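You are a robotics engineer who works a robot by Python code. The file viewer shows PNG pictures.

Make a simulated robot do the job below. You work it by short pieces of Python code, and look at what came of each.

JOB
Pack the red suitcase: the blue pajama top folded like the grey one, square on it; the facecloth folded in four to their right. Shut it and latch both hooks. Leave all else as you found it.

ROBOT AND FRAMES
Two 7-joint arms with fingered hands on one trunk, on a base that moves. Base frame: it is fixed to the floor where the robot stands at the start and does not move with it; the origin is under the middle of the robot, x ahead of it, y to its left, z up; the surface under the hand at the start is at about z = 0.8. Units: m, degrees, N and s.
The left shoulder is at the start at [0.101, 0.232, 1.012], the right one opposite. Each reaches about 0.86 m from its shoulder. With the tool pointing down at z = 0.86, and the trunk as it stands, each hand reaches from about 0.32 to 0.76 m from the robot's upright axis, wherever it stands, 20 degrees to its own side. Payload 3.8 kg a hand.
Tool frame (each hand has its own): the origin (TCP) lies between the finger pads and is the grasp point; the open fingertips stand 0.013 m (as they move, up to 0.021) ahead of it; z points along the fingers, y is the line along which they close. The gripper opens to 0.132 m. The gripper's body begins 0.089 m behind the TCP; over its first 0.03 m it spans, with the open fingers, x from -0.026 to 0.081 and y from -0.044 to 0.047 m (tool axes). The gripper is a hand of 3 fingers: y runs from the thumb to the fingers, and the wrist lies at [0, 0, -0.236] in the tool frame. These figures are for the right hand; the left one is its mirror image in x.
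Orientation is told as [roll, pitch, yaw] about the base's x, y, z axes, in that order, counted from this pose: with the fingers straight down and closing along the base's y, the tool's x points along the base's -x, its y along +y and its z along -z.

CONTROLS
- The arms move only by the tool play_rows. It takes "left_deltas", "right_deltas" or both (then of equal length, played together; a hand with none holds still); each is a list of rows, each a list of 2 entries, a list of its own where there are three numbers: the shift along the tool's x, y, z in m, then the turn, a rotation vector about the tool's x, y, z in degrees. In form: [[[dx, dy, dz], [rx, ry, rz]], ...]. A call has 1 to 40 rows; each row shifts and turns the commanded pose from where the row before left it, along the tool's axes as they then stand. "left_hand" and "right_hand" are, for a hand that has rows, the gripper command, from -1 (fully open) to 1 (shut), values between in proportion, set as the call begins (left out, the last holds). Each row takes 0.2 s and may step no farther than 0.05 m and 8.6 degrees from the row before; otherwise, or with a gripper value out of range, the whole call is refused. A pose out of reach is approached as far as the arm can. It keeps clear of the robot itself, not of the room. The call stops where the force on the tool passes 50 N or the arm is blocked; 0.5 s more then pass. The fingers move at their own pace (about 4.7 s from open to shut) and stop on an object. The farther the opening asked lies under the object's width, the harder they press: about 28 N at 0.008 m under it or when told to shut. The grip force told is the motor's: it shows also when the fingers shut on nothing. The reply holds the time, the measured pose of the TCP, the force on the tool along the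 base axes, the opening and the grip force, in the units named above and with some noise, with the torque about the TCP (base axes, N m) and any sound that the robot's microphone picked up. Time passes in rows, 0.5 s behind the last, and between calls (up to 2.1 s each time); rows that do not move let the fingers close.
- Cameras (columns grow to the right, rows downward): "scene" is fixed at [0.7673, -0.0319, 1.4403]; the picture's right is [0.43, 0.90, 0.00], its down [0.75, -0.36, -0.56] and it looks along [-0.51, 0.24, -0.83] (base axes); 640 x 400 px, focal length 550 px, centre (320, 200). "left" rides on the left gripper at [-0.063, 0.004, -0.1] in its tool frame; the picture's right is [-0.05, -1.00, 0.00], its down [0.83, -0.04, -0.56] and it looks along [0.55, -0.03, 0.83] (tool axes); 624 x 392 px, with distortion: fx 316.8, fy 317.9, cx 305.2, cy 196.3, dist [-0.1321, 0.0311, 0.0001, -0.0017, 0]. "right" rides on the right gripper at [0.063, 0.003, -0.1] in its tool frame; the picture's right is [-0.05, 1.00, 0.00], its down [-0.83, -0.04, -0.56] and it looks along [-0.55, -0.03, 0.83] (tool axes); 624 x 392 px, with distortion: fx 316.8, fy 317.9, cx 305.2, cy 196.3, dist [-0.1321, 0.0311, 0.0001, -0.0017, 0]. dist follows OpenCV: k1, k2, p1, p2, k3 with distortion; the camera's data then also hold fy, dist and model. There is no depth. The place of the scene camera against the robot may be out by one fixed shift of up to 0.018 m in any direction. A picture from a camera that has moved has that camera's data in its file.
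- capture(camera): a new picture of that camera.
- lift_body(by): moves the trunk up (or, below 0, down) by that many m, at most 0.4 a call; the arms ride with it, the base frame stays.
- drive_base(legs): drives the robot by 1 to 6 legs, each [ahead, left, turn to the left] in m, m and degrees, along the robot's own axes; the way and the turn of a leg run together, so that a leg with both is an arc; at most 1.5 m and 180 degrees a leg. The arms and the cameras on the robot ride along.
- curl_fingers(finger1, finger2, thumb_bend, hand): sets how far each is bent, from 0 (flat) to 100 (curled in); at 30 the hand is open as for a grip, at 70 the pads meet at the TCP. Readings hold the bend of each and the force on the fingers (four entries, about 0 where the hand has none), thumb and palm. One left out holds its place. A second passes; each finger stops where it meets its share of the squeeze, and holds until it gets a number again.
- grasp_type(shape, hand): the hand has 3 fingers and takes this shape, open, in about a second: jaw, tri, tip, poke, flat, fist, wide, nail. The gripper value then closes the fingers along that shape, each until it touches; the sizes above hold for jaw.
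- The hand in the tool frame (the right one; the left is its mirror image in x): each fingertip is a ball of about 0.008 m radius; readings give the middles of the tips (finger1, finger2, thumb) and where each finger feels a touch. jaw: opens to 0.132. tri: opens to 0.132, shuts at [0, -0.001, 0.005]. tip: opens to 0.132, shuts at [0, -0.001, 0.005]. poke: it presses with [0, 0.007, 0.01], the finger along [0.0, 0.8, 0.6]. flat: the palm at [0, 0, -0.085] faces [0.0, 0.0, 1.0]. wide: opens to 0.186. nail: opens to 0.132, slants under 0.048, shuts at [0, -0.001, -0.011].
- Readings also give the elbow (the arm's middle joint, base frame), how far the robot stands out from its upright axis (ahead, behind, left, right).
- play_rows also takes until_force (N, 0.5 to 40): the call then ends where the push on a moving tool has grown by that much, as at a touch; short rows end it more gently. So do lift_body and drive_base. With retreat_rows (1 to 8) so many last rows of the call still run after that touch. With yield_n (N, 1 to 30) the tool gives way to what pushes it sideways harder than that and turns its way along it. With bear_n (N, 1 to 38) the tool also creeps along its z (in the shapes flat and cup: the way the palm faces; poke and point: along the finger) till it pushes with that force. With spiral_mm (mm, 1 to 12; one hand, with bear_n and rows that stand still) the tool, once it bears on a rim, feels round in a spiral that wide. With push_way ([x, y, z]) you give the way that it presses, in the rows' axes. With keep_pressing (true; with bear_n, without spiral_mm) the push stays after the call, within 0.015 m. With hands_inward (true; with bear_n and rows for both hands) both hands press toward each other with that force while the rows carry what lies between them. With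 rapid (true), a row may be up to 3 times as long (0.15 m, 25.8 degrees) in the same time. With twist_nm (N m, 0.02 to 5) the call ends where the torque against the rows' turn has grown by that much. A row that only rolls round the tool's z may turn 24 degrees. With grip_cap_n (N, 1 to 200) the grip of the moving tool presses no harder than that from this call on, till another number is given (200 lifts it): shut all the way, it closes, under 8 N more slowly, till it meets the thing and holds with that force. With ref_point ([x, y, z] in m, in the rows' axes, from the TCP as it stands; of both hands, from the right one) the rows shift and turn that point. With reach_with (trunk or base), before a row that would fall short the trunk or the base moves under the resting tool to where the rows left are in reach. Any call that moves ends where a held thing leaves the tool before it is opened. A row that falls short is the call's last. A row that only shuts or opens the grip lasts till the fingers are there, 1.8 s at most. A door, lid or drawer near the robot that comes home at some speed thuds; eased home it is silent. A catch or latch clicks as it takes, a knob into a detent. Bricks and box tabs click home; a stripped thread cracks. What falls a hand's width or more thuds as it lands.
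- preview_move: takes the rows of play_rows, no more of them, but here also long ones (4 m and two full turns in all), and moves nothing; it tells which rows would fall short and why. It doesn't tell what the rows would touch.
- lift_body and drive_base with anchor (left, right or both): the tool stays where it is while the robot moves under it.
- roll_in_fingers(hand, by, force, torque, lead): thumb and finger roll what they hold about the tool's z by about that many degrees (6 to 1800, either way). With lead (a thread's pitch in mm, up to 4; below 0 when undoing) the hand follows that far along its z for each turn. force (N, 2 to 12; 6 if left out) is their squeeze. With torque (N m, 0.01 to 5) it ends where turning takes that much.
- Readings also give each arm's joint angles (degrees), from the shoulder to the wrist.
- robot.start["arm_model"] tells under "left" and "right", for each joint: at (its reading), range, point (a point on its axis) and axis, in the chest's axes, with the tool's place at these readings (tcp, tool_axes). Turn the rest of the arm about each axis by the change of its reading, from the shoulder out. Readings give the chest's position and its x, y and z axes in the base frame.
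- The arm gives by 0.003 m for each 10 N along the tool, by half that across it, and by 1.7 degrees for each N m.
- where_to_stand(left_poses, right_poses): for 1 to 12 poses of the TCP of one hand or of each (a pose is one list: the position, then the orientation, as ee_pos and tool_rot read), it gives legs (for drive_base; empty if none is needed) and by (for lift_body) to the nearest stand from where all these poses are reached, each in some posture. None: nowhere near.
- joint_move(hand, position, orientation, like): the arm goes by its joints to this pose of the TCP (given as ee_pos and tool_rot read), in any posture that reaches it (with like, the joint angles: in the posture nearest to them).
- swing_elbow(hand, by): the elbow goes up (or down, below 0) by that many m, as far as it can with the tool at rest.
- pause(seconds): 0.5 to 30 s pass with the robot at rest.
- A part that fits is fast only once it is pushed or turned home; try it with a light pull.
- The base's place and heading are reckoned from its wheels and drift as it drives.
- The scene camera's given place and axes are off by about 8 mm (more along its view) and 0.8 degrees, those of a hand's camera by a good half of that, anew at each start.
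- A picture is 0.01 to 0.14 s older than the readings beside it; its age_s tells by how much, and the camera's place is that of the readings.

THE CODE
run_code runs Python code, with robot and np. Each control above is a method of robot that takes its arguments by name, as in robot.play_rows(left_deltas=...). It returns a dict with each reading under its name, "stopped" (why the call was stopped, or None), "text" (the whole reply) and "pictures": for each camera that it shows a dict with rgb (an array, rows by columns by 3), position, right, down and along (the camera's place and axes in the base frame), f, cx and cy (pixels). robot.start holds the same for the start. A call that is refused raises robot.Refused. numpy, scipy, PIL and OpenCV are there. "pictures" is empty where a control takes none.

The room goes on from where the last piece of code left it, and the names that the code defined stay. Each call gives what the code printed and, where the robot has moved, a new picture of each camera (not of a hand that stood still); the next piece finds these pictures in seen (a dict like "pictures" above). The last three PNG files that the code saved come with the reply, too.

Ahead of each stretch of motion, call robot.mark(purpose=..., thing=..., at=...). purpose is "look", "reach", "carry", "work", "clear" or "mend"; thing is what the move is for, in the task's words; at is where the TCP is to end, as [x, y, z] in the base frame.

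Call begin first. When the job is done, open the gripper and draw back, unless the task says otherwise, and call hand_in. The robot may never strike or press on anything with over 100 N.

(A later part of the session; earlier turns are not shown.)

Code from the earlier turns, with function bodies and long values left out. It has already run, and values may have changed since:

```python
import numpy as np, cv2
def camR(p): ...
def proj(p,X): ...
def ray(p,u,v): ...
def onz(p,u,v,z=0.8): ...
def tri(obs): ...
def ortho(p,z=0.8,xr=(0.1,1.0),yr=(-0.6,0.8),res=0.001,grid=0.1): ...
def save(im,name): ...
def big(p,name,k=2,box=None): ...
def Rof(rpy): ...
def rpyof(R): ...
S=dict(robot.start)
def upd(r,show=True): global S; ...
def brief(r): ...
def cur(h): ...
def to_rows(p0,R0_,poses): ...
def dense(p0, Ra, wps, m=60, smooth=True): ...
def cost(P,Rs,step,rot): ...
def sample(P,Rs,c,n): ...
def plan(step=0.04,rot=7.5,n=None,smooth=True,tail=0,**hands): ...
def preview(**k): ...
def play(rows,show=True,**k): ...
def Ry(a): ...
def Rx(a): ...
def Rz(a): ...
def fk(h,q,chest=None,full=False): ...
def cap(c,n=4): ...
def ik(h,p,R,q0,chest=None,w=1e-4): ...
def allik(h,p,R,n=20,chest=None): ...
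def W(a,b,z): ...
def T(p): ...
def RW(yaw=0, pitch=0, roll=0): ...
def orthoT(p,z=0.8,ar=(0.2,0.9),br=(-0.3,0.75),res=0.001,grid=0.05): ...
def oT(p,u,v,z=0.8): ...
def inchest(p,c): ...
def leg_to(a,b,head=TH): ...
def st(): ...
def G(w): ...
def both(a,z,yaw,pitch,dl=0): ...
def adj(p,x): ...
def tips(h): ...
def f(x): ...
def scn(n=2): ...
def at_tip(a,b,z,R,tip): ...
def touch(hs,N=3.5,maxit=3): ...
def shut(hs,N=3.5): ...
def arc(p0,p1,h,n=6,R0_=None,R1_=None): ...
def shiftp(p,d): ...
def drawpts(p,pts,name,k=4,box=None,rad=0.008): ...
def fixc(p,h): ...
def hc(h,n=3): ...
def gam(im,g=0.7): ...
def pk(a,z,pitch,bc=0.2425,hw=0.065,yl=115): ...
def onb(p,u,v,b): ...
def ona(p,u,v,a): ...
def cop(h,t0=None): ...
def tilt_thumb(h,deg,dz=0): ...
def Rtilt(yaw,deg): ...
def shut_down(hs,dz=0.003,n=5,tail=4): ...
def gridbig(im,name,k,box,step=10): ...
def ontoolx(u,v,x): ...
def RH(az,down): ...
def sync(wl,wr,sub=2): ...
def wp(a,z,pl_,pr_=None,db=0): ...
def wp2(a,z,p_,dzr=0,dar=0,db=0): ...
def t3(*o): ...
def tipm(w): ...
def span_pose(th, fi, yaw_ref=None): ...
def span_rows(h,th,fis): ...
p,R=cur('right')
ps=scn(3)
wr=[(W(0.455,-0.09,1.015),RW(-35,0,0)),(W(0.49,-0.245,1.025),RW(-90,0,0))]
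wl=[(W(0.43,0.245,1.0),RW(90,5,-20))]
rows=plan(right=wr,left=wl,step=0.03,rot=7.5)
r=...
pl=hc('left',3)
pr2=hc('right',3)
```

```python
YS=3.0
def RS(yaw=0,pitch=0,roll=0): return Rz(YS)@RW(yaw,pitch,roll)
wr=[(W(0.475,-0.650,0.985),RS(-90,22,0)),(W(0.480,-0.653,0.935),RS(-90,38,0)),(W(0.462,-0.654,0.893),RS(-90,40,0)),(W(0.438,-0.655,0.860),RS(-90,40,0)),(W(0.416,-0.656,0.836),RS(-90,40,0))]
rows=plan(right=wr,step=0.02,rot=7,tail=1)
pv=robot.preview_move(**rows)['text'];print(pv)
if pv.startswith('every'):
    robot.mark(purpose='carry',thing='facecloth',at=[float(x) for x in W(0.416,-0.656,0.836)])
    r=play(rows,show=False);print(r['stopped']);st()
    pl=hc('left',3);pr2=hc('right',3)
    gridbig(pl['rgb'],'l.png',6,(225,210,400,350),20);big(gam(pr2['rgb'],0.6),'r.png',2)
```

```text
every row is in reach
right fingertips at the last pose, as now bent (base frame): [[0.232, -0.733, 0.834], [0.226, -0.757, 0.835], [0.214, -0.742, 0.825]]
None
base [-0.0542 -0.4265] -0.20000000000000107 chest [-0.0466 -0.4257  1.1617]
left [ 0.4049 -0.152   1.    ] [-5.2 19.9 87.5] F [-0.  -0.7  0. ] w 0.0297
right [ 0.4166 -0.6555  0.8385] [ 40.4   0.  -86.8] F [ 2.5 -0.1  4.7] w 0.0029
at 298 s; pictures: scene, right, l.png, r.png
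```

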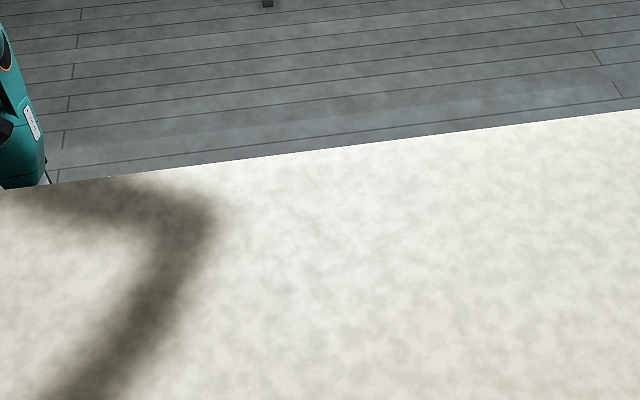

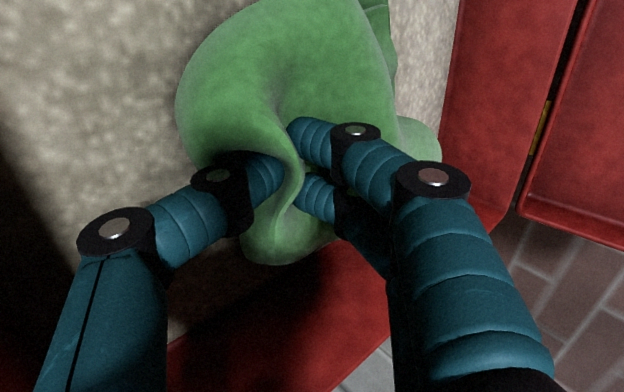

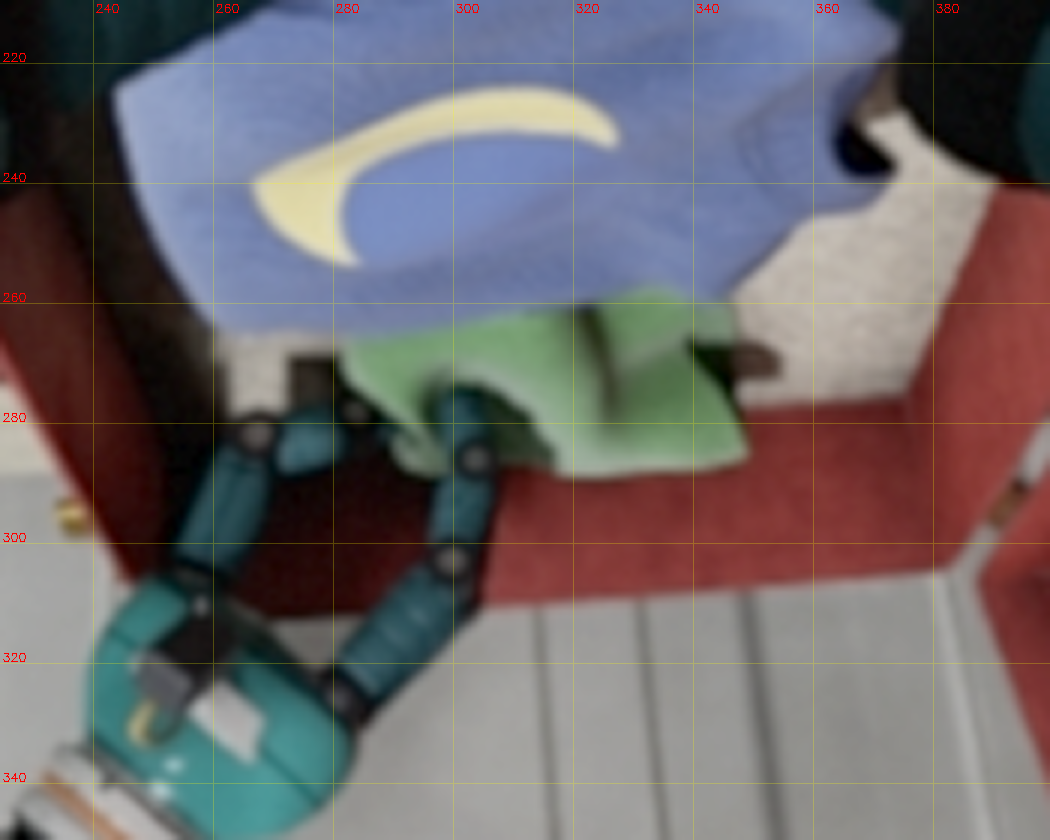

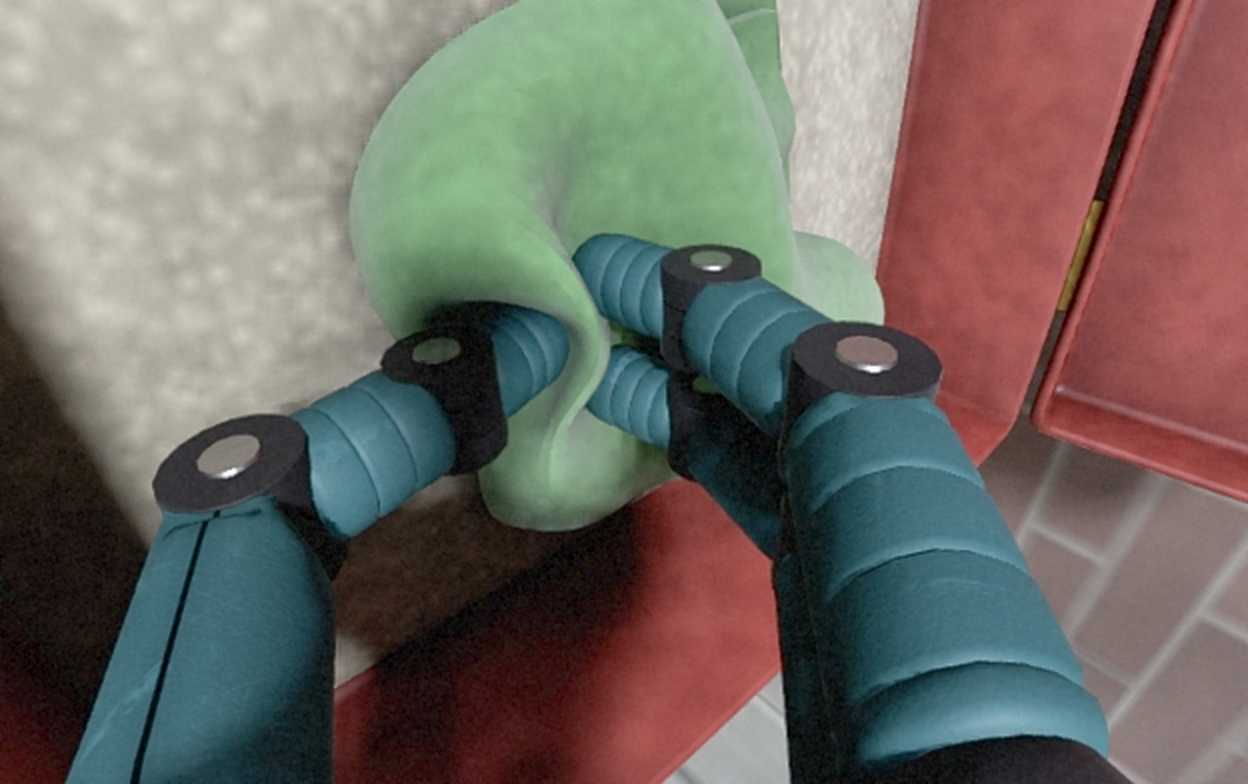

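```python
p,R=cur('right')
robot.mark(purpose='clear',thing='facecloth',at=[float(x) for x in W(0.44,-0.64,0.94)])
p1=p+R@np.array([0,0.019,-0.002])
r=play(plan(right=[(p1,R)],n=5,tail=2),show=False,right_hand=G(0.042));print(r['stopped'],S['right_width'])
p,R=cur('right')
wr=[(p+R@np.array([0,0,-0.035]),R),(W(0.405,-0.645,0.915),RS(-90,25,0)),(W(0.44,-0.635,0.94),RS(-90,0,-5))]
r=play(plan(right=wr,step=0.025,tail=1),show=False,right_hand=G(0.075));print(r['stopped']);st()
pl=hc('left',3);pr2=hc('right',3)
gridbig(pl['rgb'],'l.png',6,(225,210,400,350),20);big(gam(pr2['rgb'],0.6),'r.png',2)
```

```text
None 0.0441
None
base [-0.0543 -0.4265] -0.20000000000000107 chest [-0.0476 -0.4262  1.1621]
left [ 0.4048 -0.1523  1.0001] [-5.2 19.9 87.5] F [ 0.1 -0.6  0. ] w 0.0297
right [ 0.4398 -0.6352  0.9404] [ -0.1  -5.  -87.2] F [-0.1 -0.  -0.1] w 0.0743
at 302 s; pictures: scene, right, l.png, r.png
```

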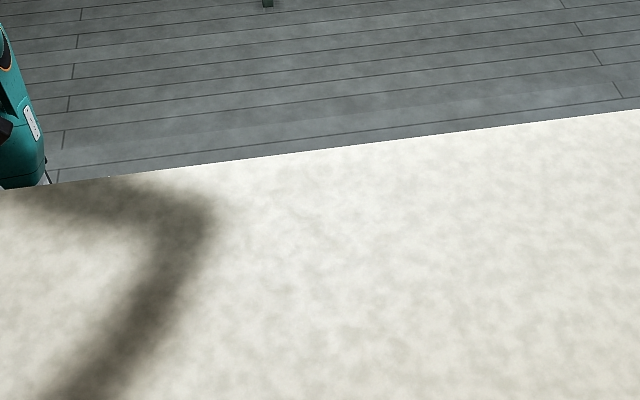

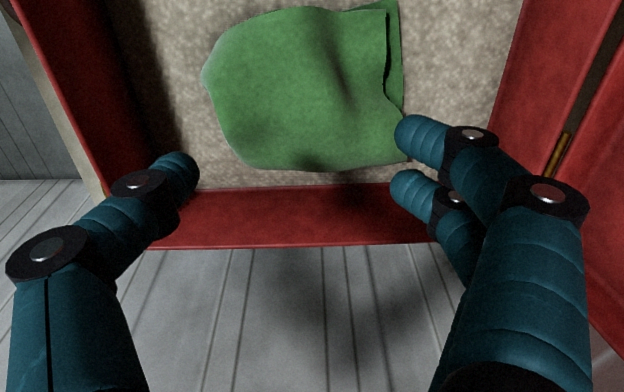

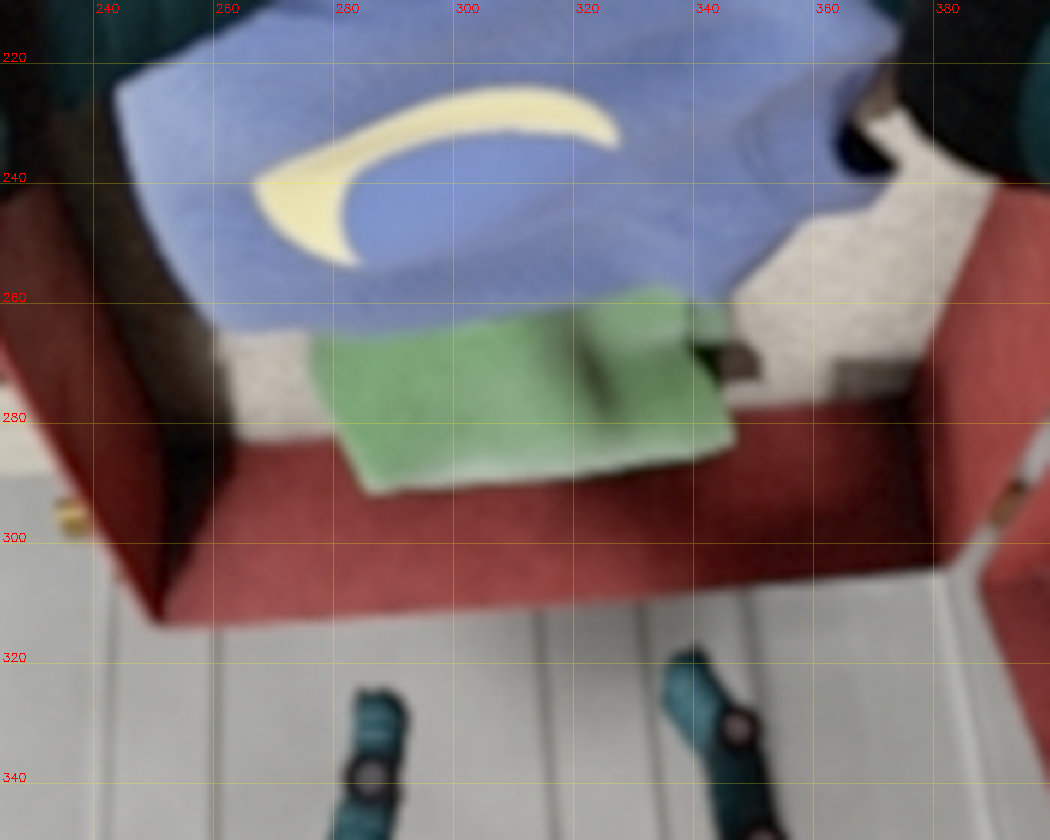

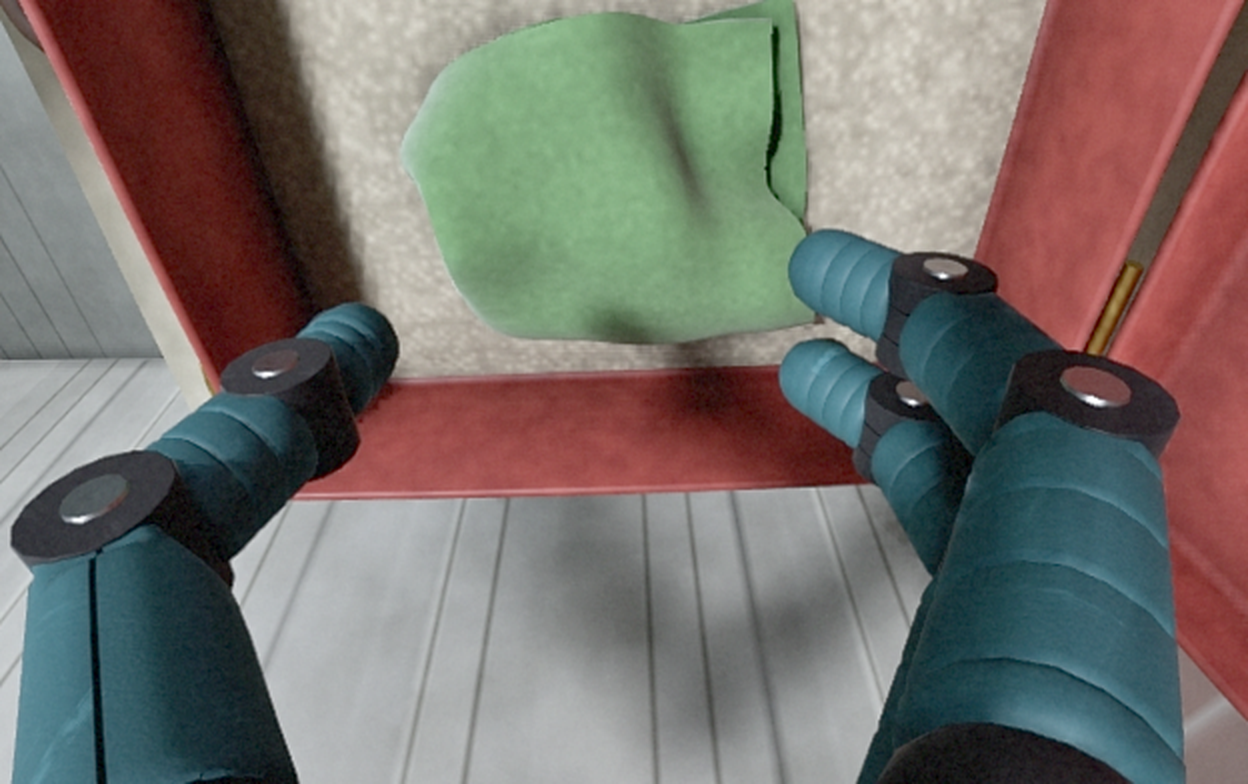

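```python
print('near right',t3((pl,286,291.5),(pr2,254,167)))
print('far right',t3((pl,347,283),(pr2,410,161)))
print('far left low',np.round(oT(pr2,397,0,0.815),4),'top',np.round(oT(pr2,386,10,0.825),4))
print('near left',np.round(oT(pr2,201,77,0.83),4),np.round(oT(pr2,222,35,0.845),4))
print('mid far top',t3((pl,338,267),(pr2,384,92)))
print('floor line',[np.round(onb(pr2,u,v,-0.742),4) for u,v in[(200,189),(385,183)]],'rim',[np.round(oT(pr2,u,v,0.875),4) for u,v in[(150,249),(430,243)]])
save(orthoT(pr2,0.825,(0.28,0.63),(-0.80,-0.52),0.0004),'o.png')
```

```text
near right (array([ 0.399 , -0.6963,  0.8468]), array([0.0073, 0.0073]))
far right (array([ 0.5214, -0.6945,  0.8389]), array([0.001, 0.001]))
far left low [ 0.502  -0.5894  0.815 ] top [ 0.4933 -0.5943  0.825 ]
near left [ 0.3746 -0.6338  0.83  ] [ 0.3962 -0.605   0.845 ]
mid far top (array([ 0.4986, -0.6481,  0.8214]), array([0.001, 0.001]))
floor line [array([ 0.3469, -0.742 ,  0.8103]), array([ 0.5178, -0.742 ,  0.8025])] rim [array([ 0.3205, -0.7517,  0.875 ]), array([ 0.5396, -0.7458,  0.875 ])]
at 302 s; pictures: o.png
```

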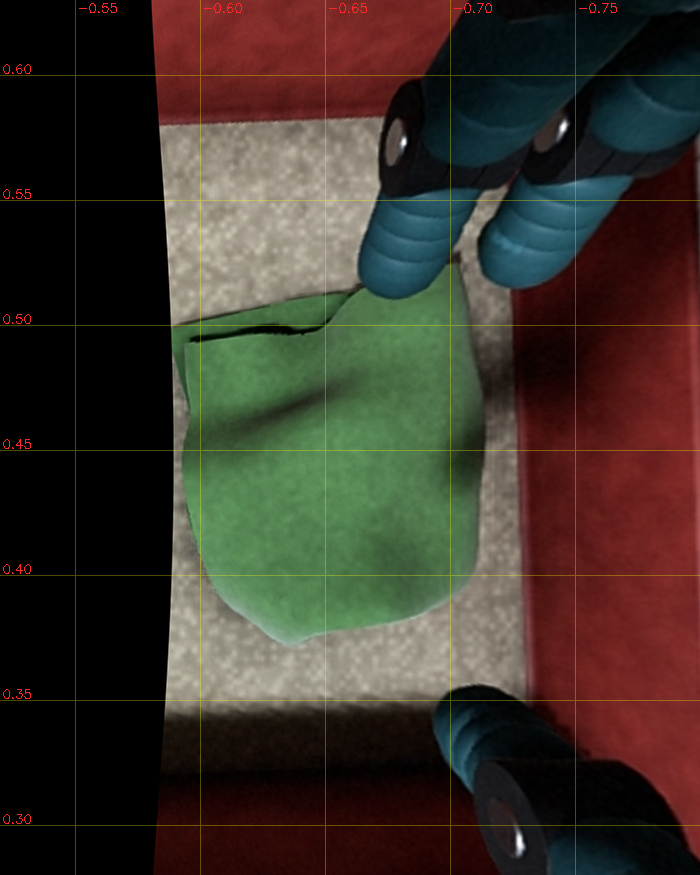

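```python
Rp=RS(-88,0,0)
robot.mark(purpose='work',thing='facecloth',at=[float(x) for x in W(0.454,-0.684,0.832)])
r=play(plan(right=[(W(0.453,-0.682,0.875),Rp),(W(0.454,-0.684,0.838),Rp)],step=0.025),show=False)
touch(['right'],7);st();print(cop('right'))
p,R=cur('right')
robot.mark(purpose='work',thing='facecloth',at=[float(x) for x in W(0.443,-0.617,0.832)])
r=play(plan(right=[(p+W(0,0.003,0.03),Rp),(W(0.448,-0.65,0.878),Rp),(W(0.443,-0.619,0.865),Rp),(W(0.443,-0.617,0.836),Rp)],step=0.025),show=False)
touch(['right'],7);st();print(cop('right'))
p,R=cur('right')
robot.mark(purpose='clear',thing='facecloth',at=[float(x) for x in W(0.44,-0.60,0.96)])
r=play(plan(right=[(p+W(0,0,0.05),Rp),(W(0.44,-0.60,0.96),RS(-90,0,0))],step=0.035,tail=1),show=False);st()
pl=hc('left',3);pr2=hc('right',3)
gridbig(pl['rgb'],'l.png',6,(225,210,400,350),20);big(gam(pr2['rgb'],0.6),'r.png',2)
```

```text
base [-0.0542 -0.4265] -0.20000000000000107 chest [-0.0475 -0.4259  1.1622]
left [ 0.4048 -0.152   0.9999] [-5.2 19.9 87.5] F [-0.1 -0.5  0.3] w 0.0297
right [ 0.4542 -0.6832  0.8296] [  0.1   0.  -84.8] F [0.1 0.2 4.9] w 0.074
[-0.0026 -0.0368 -0.0014]
base [-0.0542 -0.4265] -0.20000000000000107 chest [-0.0475 -0.4259  1.1622]
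left [ 0.4048 -0.152   1.    ] [-5.2 19.9 87.5] F [ 0.  -0.4  0.3] w 0.0297
right [ 0.4438 -0.617   0.8287] [ -0.1   0.  -84.9] F [0.4 0.4 5.3] w 0.074
[-0.0026 -0.0451 -0.0038]
base [-0.0542 -0.4265] -0.20000000000000107 chest [-0.0474 -0.4261  1.1628]
left [ 0.4052 -0.1523  0.9999] [-5.2 19.9 87.5] F [ 0.1 -0.2  0.3] w 0.0297
right [ 0.4385 -0.6003  0.9577] [  0.3  -0.  -87.2] F [ 0.   0.  -0.1] w 0.0749
at 310 s; pictures: scene, right, l.png, r.png
```

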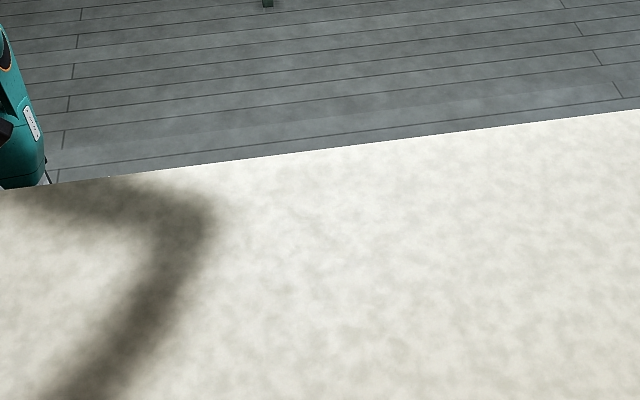

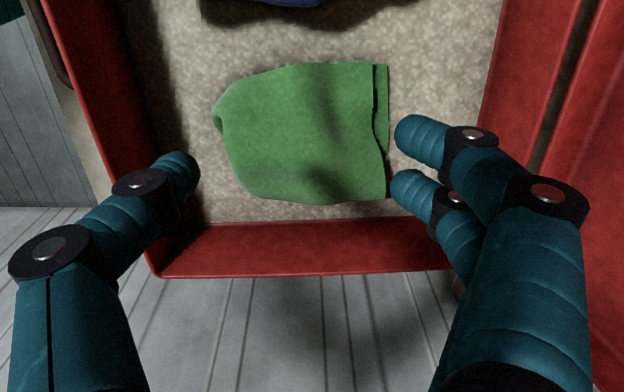

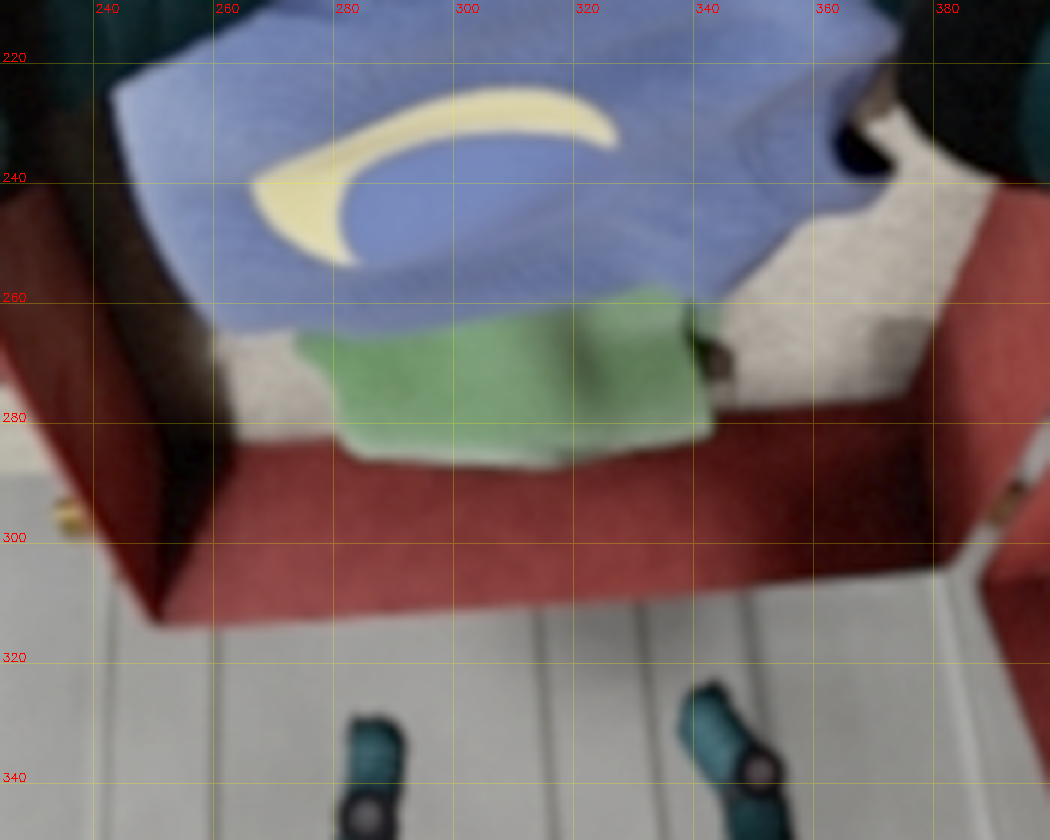

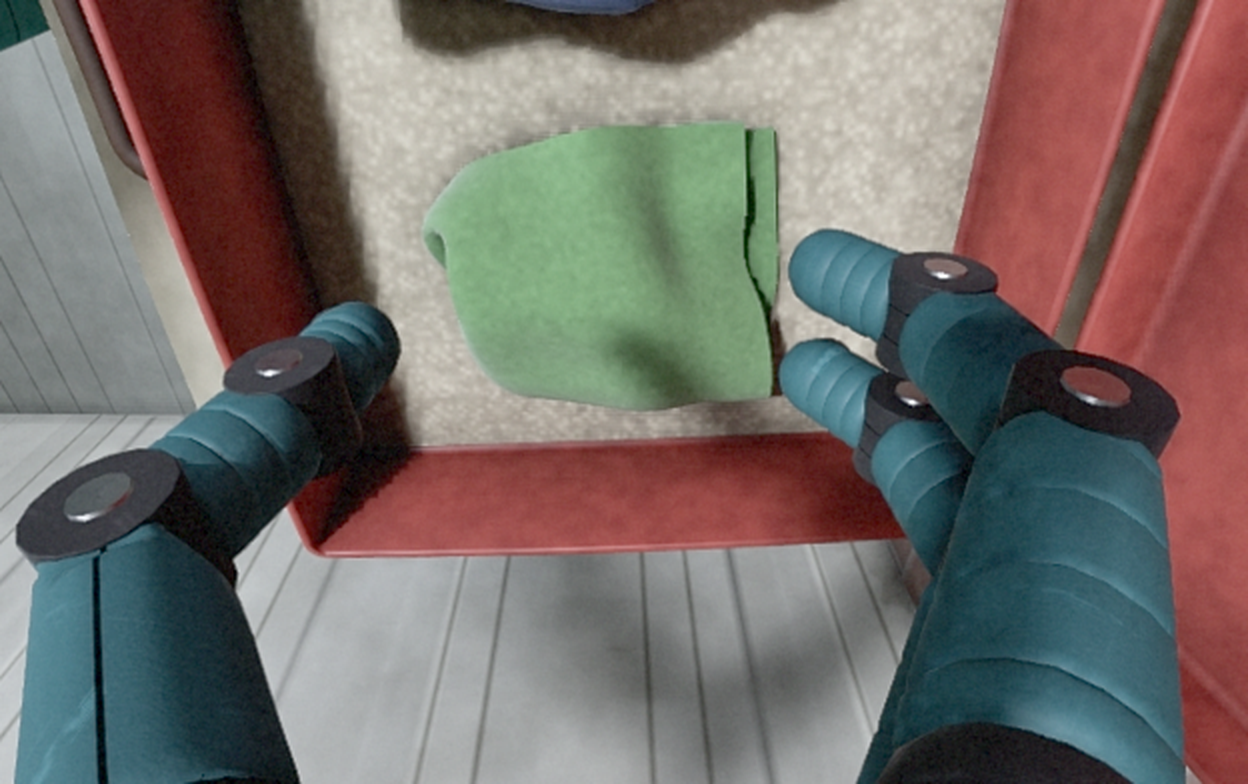

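```python
save(orthoT(pr2,0.822,(0.28,0.63),(-0.80,-0.52),0.0004),'o.png')
p,R=cur('right')
def ontool(pic,u,v,x):
    o=R.T@(pic['position']-p);d=R.T@ray(pic,u,v);return np.round(o+d*(x-o[0])/d[0],4)
print('w .075 finger',ontool(pr2,472,134,0.022),ontool(pr2,547,194,0.023),ontool(pr2,412,133,0.012))
print('w .075 thumb',ontool(pr2,135,183,0.010),ontool(pr2,47,246,0.011),ontool(pr2,181,170,0.0))
print('w .045 finger',ontool(pr2,434,131,0.022),ontool(pr2,516,186,0.023),' thumb',ontool(pr2,172,178,0.010),ontool(pr2,73,239,0.011))
print('w .004 finger',ontool(pr2,355,130,0.022),ontool(pr2,433,177,0.023),' thumb',ontool(pr2,216,175,0.010),ontool(pr2,113,229,0.011))
big(gam(pl['rgb'],0.6),'l.png',2)
for nm,uv in[('lid left rim low',(468,180)),('lid left outer low',(494,175)),('lid rim up',(620,385)),('lid outer up',(622,332))]:
    print(nm,np.round(onb(pl,*uv,-0.302),4))
print(S['right_joint angles'],S['left_joint angles'],T(np.array(S['right_elbow'])))
```

```text
w .075 finger [ 0.022   0.0524 -0.0218] [ 0.023   0.0535 -0.0544] [0.012  0.0433 0.0034]
w .075 thumb [ 0.01   -0.0502 -0.02  ] [ 0.011  -0.0598 -0.0503] [ 0.     -0.0462  0.0059]
w .045 finger [ 0.022   0.0421 -0.019 ] [ 0.023   0.0485 -0.051 ]  thumb [ 0.01   -0.0383 -0.0181] [ 0.011  -0.0539 -0.0479]
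w .004 finger [ 0.022   0.0193 -0.0162] [ 0.023   0.0321 -0.0461]  thumb [ 0.01   -0.0239 -0.0176] [ 0.011  -0.0445 -0.0443]
lid left rim low [ 0.5869 -0.302   0.8821]
lid left outer low [ 0.6211 -0.302   0.8761]
lid rim up [ 0.642  -0.302   1.0825]
lid outer up [ 0.6707 -0.302   1.047 ]
[90.4, 58.9, -66.1, 99.6, 91.5, -92.1, 57.6] [60.8, 79.4, -31.6, 107.2, -76.9, 86.4, 40.4] [ 0.2644 -0.8441  1.182 ]
at 310 s; pictures: o.png, l.png
```

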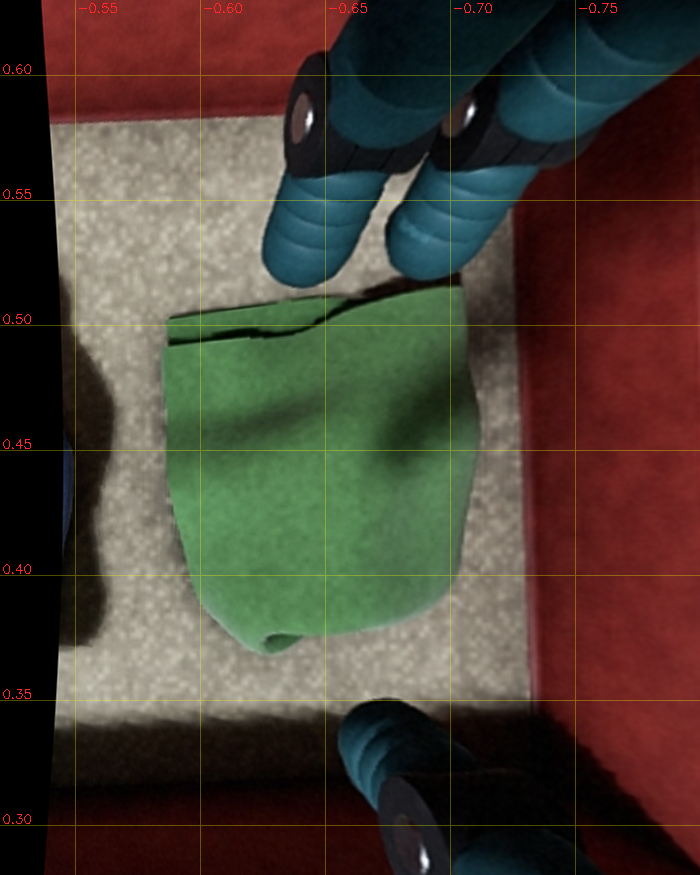

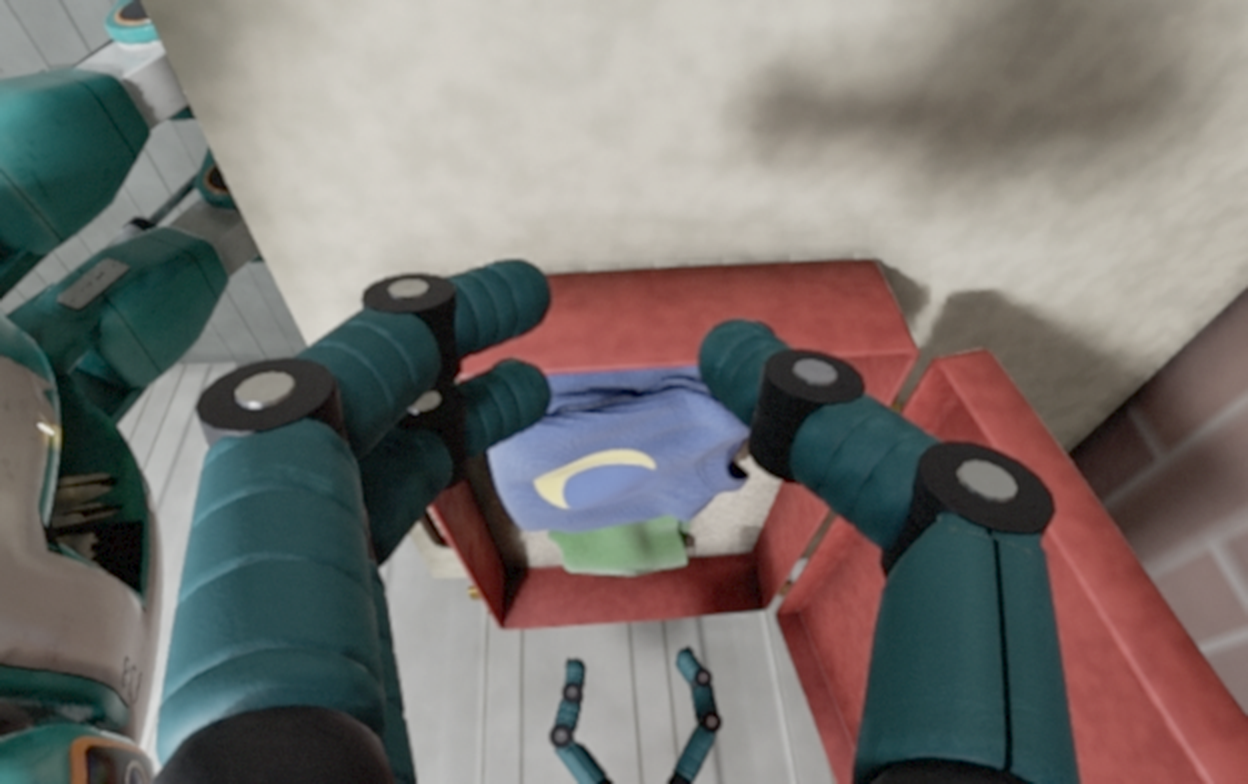

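```python
YS=3.2
eA=W(np.cos(np.radians(YS)),np.sin(np.radians(YS)),0);eB=W(-np.sin(np.radians(YS)),np.cos(np.radians(YS)),0);eZ=np.array([0,0,1.])
HG=W(0.584,-0.303,0.878)   # hinge at left end
def lidf(th):
    t=np.radians(th);u=-eA*np.cos(t)+eZ*np.sin(t);n=eA*np.sin(t)+eZ*np.cos(t);return u,n
def lidpose(th,rho=0.2,ins=0.012,psi=10,sg=1,nn=0.0175):
    u,n=lidf(th);z=-eB.copy()
    ps_=np.radians(psi);z=-eB*np.cos(ps_)+eA*np.sin(ps_)
    y=sg*(n-z*n.dot(z));y/=np.linalg.norm(y)
    return HG+u*rho+n*nn-eB*ins,np.stack([np.cross(y,z),y,z],1)
for sg in(1,-1):
    P=[lidpose(th,sg=sg) for th in(105,80,55,30,5)]
    print(sg,robot.where_to_stand(left_poses=[[float(x) for x in p]+[float(x) for x in rpyof(R)] for p,R in P]))
    pre=lidpose(105,sg=sg,ins=-0.05)
    pL,RL=cur('left')
    rows=plan(left=[pre]+[lidpose(th,sg=sg) for th in range(105,0,-10)],step=0.1,rot=15)
    print(len(rows['left_deltas']),robot.preview_move(**rows)['text'])
```

```text
1 {'stopped': None, 'text': 'legs: [[0.075, 0.0, 0.0]]\nby: -0.1', 'legs': [[0.075, 0.0, 0.0]], 'by': -0.1, 'pictures': {}}
18 left hand would fall short: row 15, 16, 17, 18 (row 15: joint 7 at its end (1 is at the shoulder); short by 0.048 m and 14.0 degrees; another posture of the arm reaches the last pose; with reach_with the robot looks for a place from which the rows are in reach)
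left fingertips at the last pose, as now bent (base frame): [[0.274, -0.423, 0.937], [0.298, -0.424, 0.935], [0.282, -0.422, 0.889]]
-1 {'stopped': None, 'text': 'legs: [[0.075, 0.0, 0.0]]\nby: -0.1', 'legs': [[0.075, 0.0, 0.0]], 'by': -0.1, 'pictures': {}}
13 every row is in reach
left fingertips at the last pose, as now bent (base frame): [[0.294, -0.424, 0.889], [0.27, -0.423, 0.891], [0.286, -0.422, 0.937]]
at 310 s; pictures: scene
```

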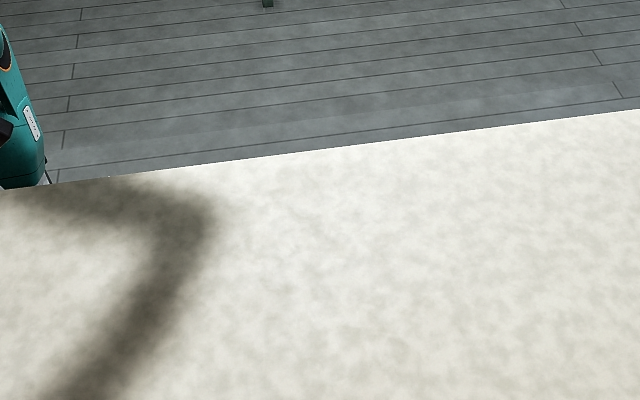

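```python
pre=lidpose(105,sg=-1,ins=-0.045,psi=12)
q=S['left_joint angles']
for nm,(p_,R_) in [('pre',pre)]+[(th,lidpose(th,sg=-1,psi=12)) for th in(105,80,55,30,5)]:
    q,e1,e2=ik('left',p_,R_,q);print(nm,np.round(q),round(e1,4),round(e2,1),np.round(T(fk('left',q,full=True)[2][3]),2))
wl=[(W(0.55,-0.19,1.04),RW(90,8,-55)),pre]
wr=[(W(0.36,-0.66,1.0),RW(-125,15,5)),(W(0.245,-0.745,0.945),RH(35,55))]
rows=plan(left=wl,right=wr,step=0.04,rot=8,tail=1)
print(len(rows['left_deltas']),robot.preview_move(**rows)['text'])
for az,dn in[(35,55),(50,35),(60,30),(70,25),(30,35),(0,40)]:
    q,e1,e2=ik('right',W(0.275,-0.72,0.835),RH(az,dn),S['right_joint angles']);print(az,dn,np.round(q),round(e1,4),round(e2,1),np.round(T(fk('right',q,full=True)[2][3]),2))
```

```text
pre [ 82.  34. -13.  14. -55.  86.  12.] 0.0001 0.1 [ 0.3  -0.1   1.11]
105 [ 76.  31. -13.  30. -56.  76.  19.] 0.0 0.0 [ 0.29 -0.1   1.07]
80 [ 55.  37.  -8.  74. -61.  64.  14.] 0.0 0.0 [ 0.22 -0.04  0.99]
55 [ 39.  36.  -3.  96. -67.  60.  -4.] 0.0 0.0 [ 0.16 -0.02  0.94]
30 [ 26.  31.  -1. 106. -71.  61. -32.] 0.0 0.0 [ 0.08 -0.03  0.89]
5 [ 17.  24.  -0. 103. -72.  65. -69.] 0.0 0.0 [ 0.03 -0.06  0.86]
12 right hand would fall short: row 11 (row 11: joint 1, 4 at its end (1 is at the shoulder); short by 0.028 m and 6.0 degrees; the last pose is in reach with the trunk moved by -0.2 m; with reach_with the robot looks for a place from which the rows are in reach)
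left fingertips at the last pose, as now bent (base frame): [[0.532, -0.425, 1.061], [0.538, -0.425, 1.084], [0.58, -0.424, 1.06]]
right fingertips at the last pose, as now bent (base frame): [[0.062, -0.822, 0.948], [0.043, -0.829, 0.934], [0.021, -0.739, 0.942]]
35 55 [ 44. 106. -75. 143.  22. -24. 148.] 0.0 0.0 [ 0.03 -0.98  1.23]
50 35 [ 53. 105. -98. 129.  64.  19.  85.] 0.0 0.0 [ 0.03 -0.98  1.22]
60 30 [  61.  102. -106.  120.   37.   30.  106.] 0.0 0.0 [ 0.05 -0.98  1.21]
70 25 [-12.  65.   1. 108. 130. -54.  -1.] 0.0001 0.0 [-0.08 -0.96  1.03]
30 35 [ 48. 103. -99. 140. 120.  34.  36.] 0.0 0.0 [ 0.04 -0.98  1.21]
0 40 [-26.  30.   0. 144.  13. -45. 110.] 0.0097 8.2 [-0.2  -0.83  0.93]
at 310 s; pictures: scene
```

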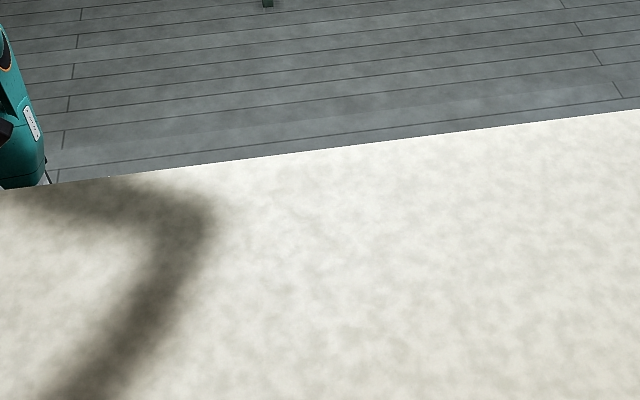

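```python
PSI=17
pre=lidpose(105,sg=-1,ins=-0.045,psi=PSI)
wl=[(W(0.55,-0.19,1.04),RW(90,10,-52)),pre]
wr=[(W(0.38,-0.71,1.0),RW(-105,8,15)),(W(0.27,-0.80,0.93),RH(58,42))]
rows=plan(left=wl,right=wr,step=0.035,rot=7,tail=1)
pv=robot.preview_move(**rows)['text'];print(len(rows['left_deltas']),pv)
if pv.startswith('every'):
    robot.mark(purpose='reach',thing='suitcase lid',at=[float(x) for x in lidpose(105,sg=-1,psi=PSI)[0]])
    r=play(rows,show=False,left_hand=G(0.075),right_hand=G(0.03),grip_cap_n=20);print(r['stopped']);st()
    print(S['left_joint angles'],S['right_joint angles'],T(np.array(S['right_elbow'])),S['stands out'])
    pl=hc('left',3);pr2=hc('right',4)
    big(gam(pl['rgb'],0.6),'l.png',2);big(gam(pr2['rgb'],0.6),'r.png',2)
```

```text
13 every row is in reach
left fingertips at the last pose, as now bent (base frame): [[0.532, -0.427, 1.061], [0.538, -0.427, 1.084], [0.58, -0.423, 1.06]]
right fingertips at the last pose, as now bent (base frame): [[0.083, -0.869, 0.936], [0.071, -0.88, 0.918], [0.014, -0.807, 0.928]]
None
base [-0.0542 -0.4265] -0.20000000000000107 chest [-0.0464 -0.4258  1.1616]
left [ 0.6504 -0.2535  1.0666] [  89.6   74.3 -160. ] F [ 0.4 -0.7  1.2] w 0.0749
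right [ 0.2703 -0.8005  0.9303] [  -0.1   48.  -121.9] F [ 0.2 -0.3 -0.5] w 0.0286
[70.0, 39.4, -17.3, 40.5, -48.8, 70.3, 22.1] [82.1, 125.3, -107.8, 123.0, 164.0, -35.4, -12.7] [-0.0529 -0.9646  1.2777] [0.76, 0.28, 0.46, 0.6]
at 313 s; pictures: scene, right, left, l.png, r.png
```

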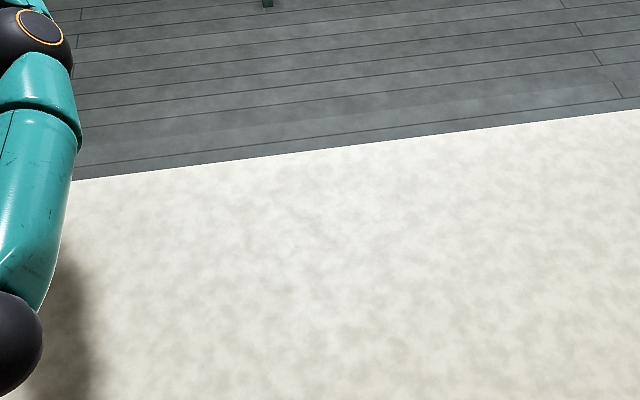

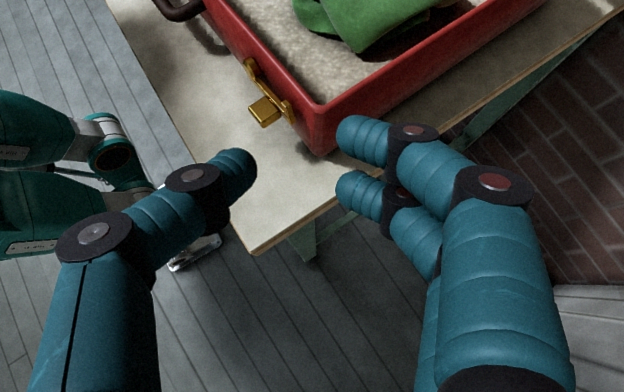

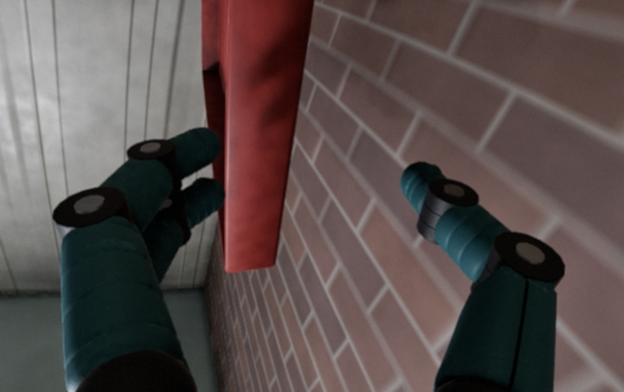

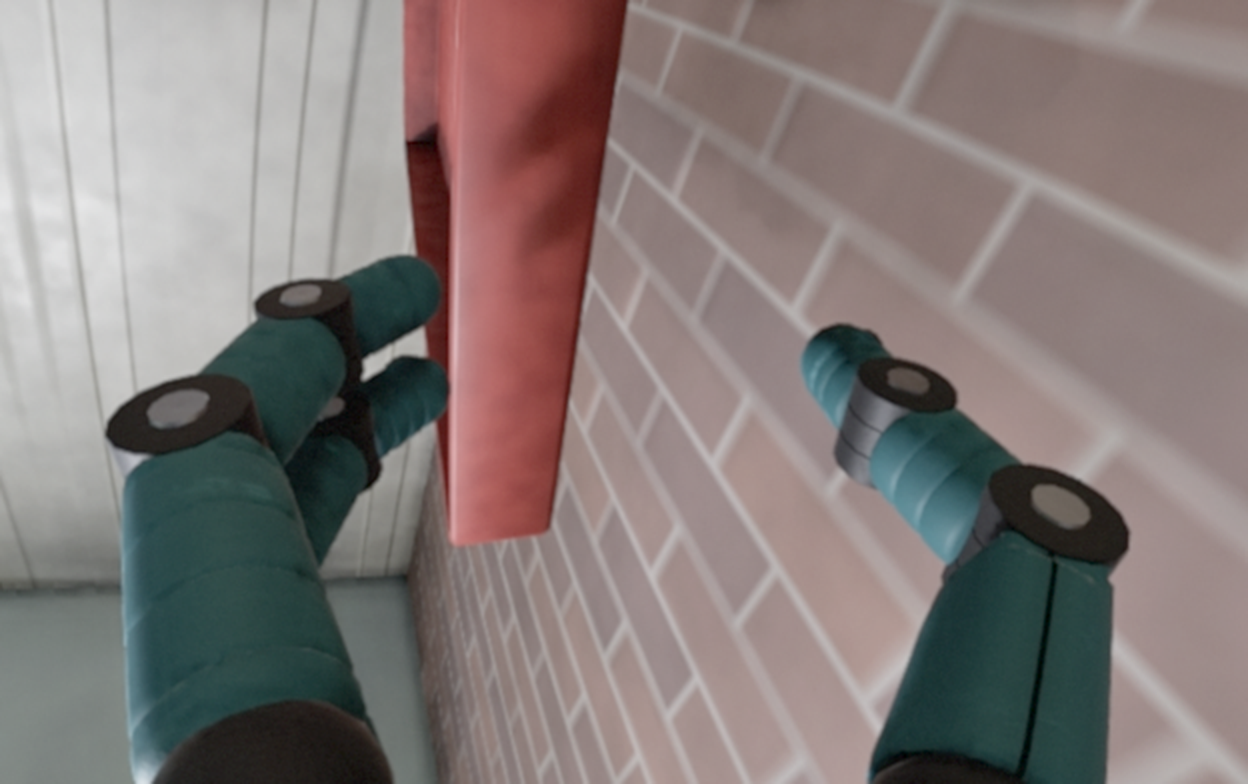

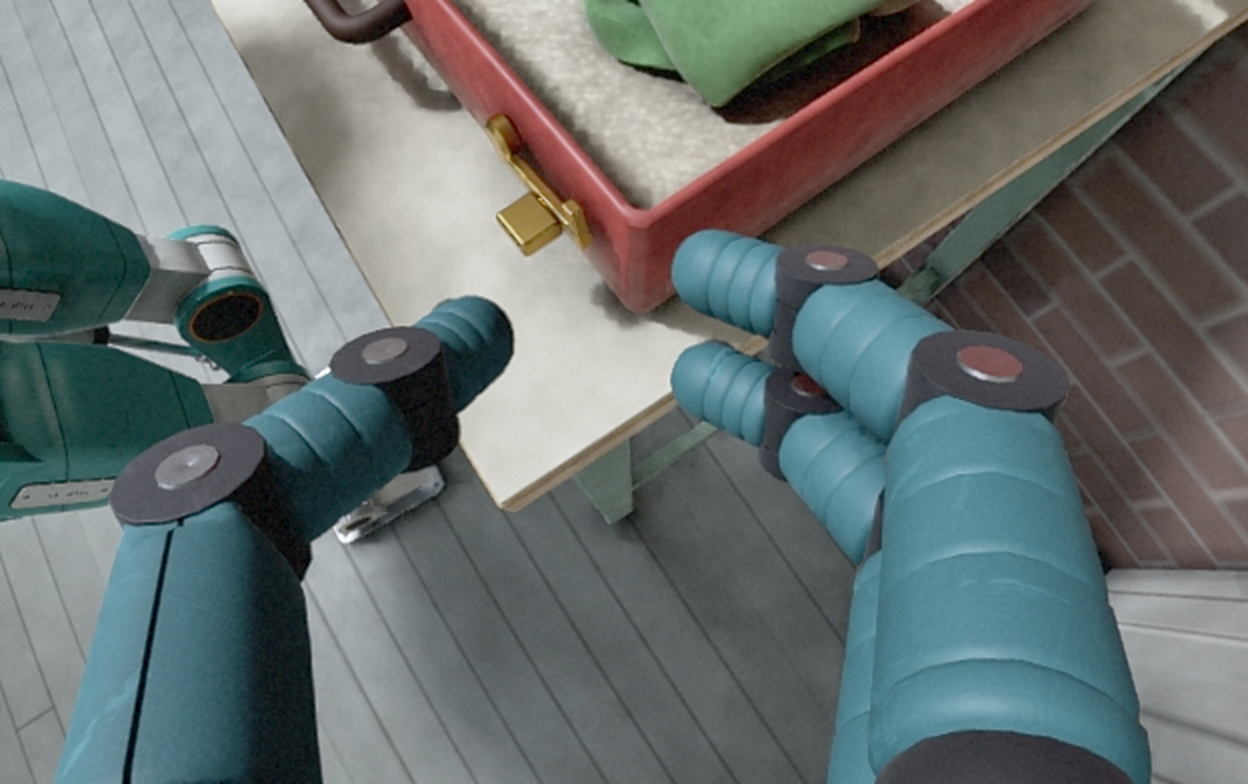

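```python
gridbig(pr2['rgb'],'r.png',5,(270,0,490,90),20)
gridbig(pr2['rgb'],'r2.png',9,(225,45,335,165),10)
def sf(P): 
    d=np.asarray(P)-HG;return np.array([d@eA,d@eB,P[2]])
def on_sb(p,u,v,bb):
    o=p['position'];d=ray(p,u,v);return o+d*((HG+eB*bb-o)@eB)/(d@eB)
def on_sa(p,u,v,aa):
    o=p['position'];d=ray(p,u,v);return o+d*((HG+eA*aa-o)@eA)/(d@eA)
u_,n_=lidf(105)
for nm,uv in[('rim',(229,5)),('rim',(226,130)),('rim top',(225,272)),('outer',(313,5)),('outer',(297,130)),('outer top',(275,265))]:
    X=on_sb(pl,*uv,0.0);d=X-HG;print(nm,np.round([d@u_,d@n_],4))
print('cloth corner',np.round(onb(pr2,358,53,-0.700),4),np.round(onb(pr2,358,53,-0.705),4),'low',np.round(onb(pr2,430,15,-0.705),4))
print('rim corner',np.round(sf(onz(pr2,320,110,0.875)),4),'bottom corner',np.round(sf(onz(pr2,320,157,0.801)),4))
```

```text
rim [ 0.1456 -0.0064]
rim [ 0.1975 -0.0104]
rim top [ 0.2971 -0.019 ]
outer [0.1445 0.0267]
outer [0.2001 0.0235]
outer top [0.2985 0.0141]
cloth corner [ 0.393  -0.7     0.8081] [ 0.388  -0.705   0.8167] low [ 0.4732 -0.705   0.8129]
rim corner [-0.2984 -0.4401  0.875 ] bottom corner [-0.2986 -0.441   0.801 ]
at 313 s; pictures: r.png, r2.png
```

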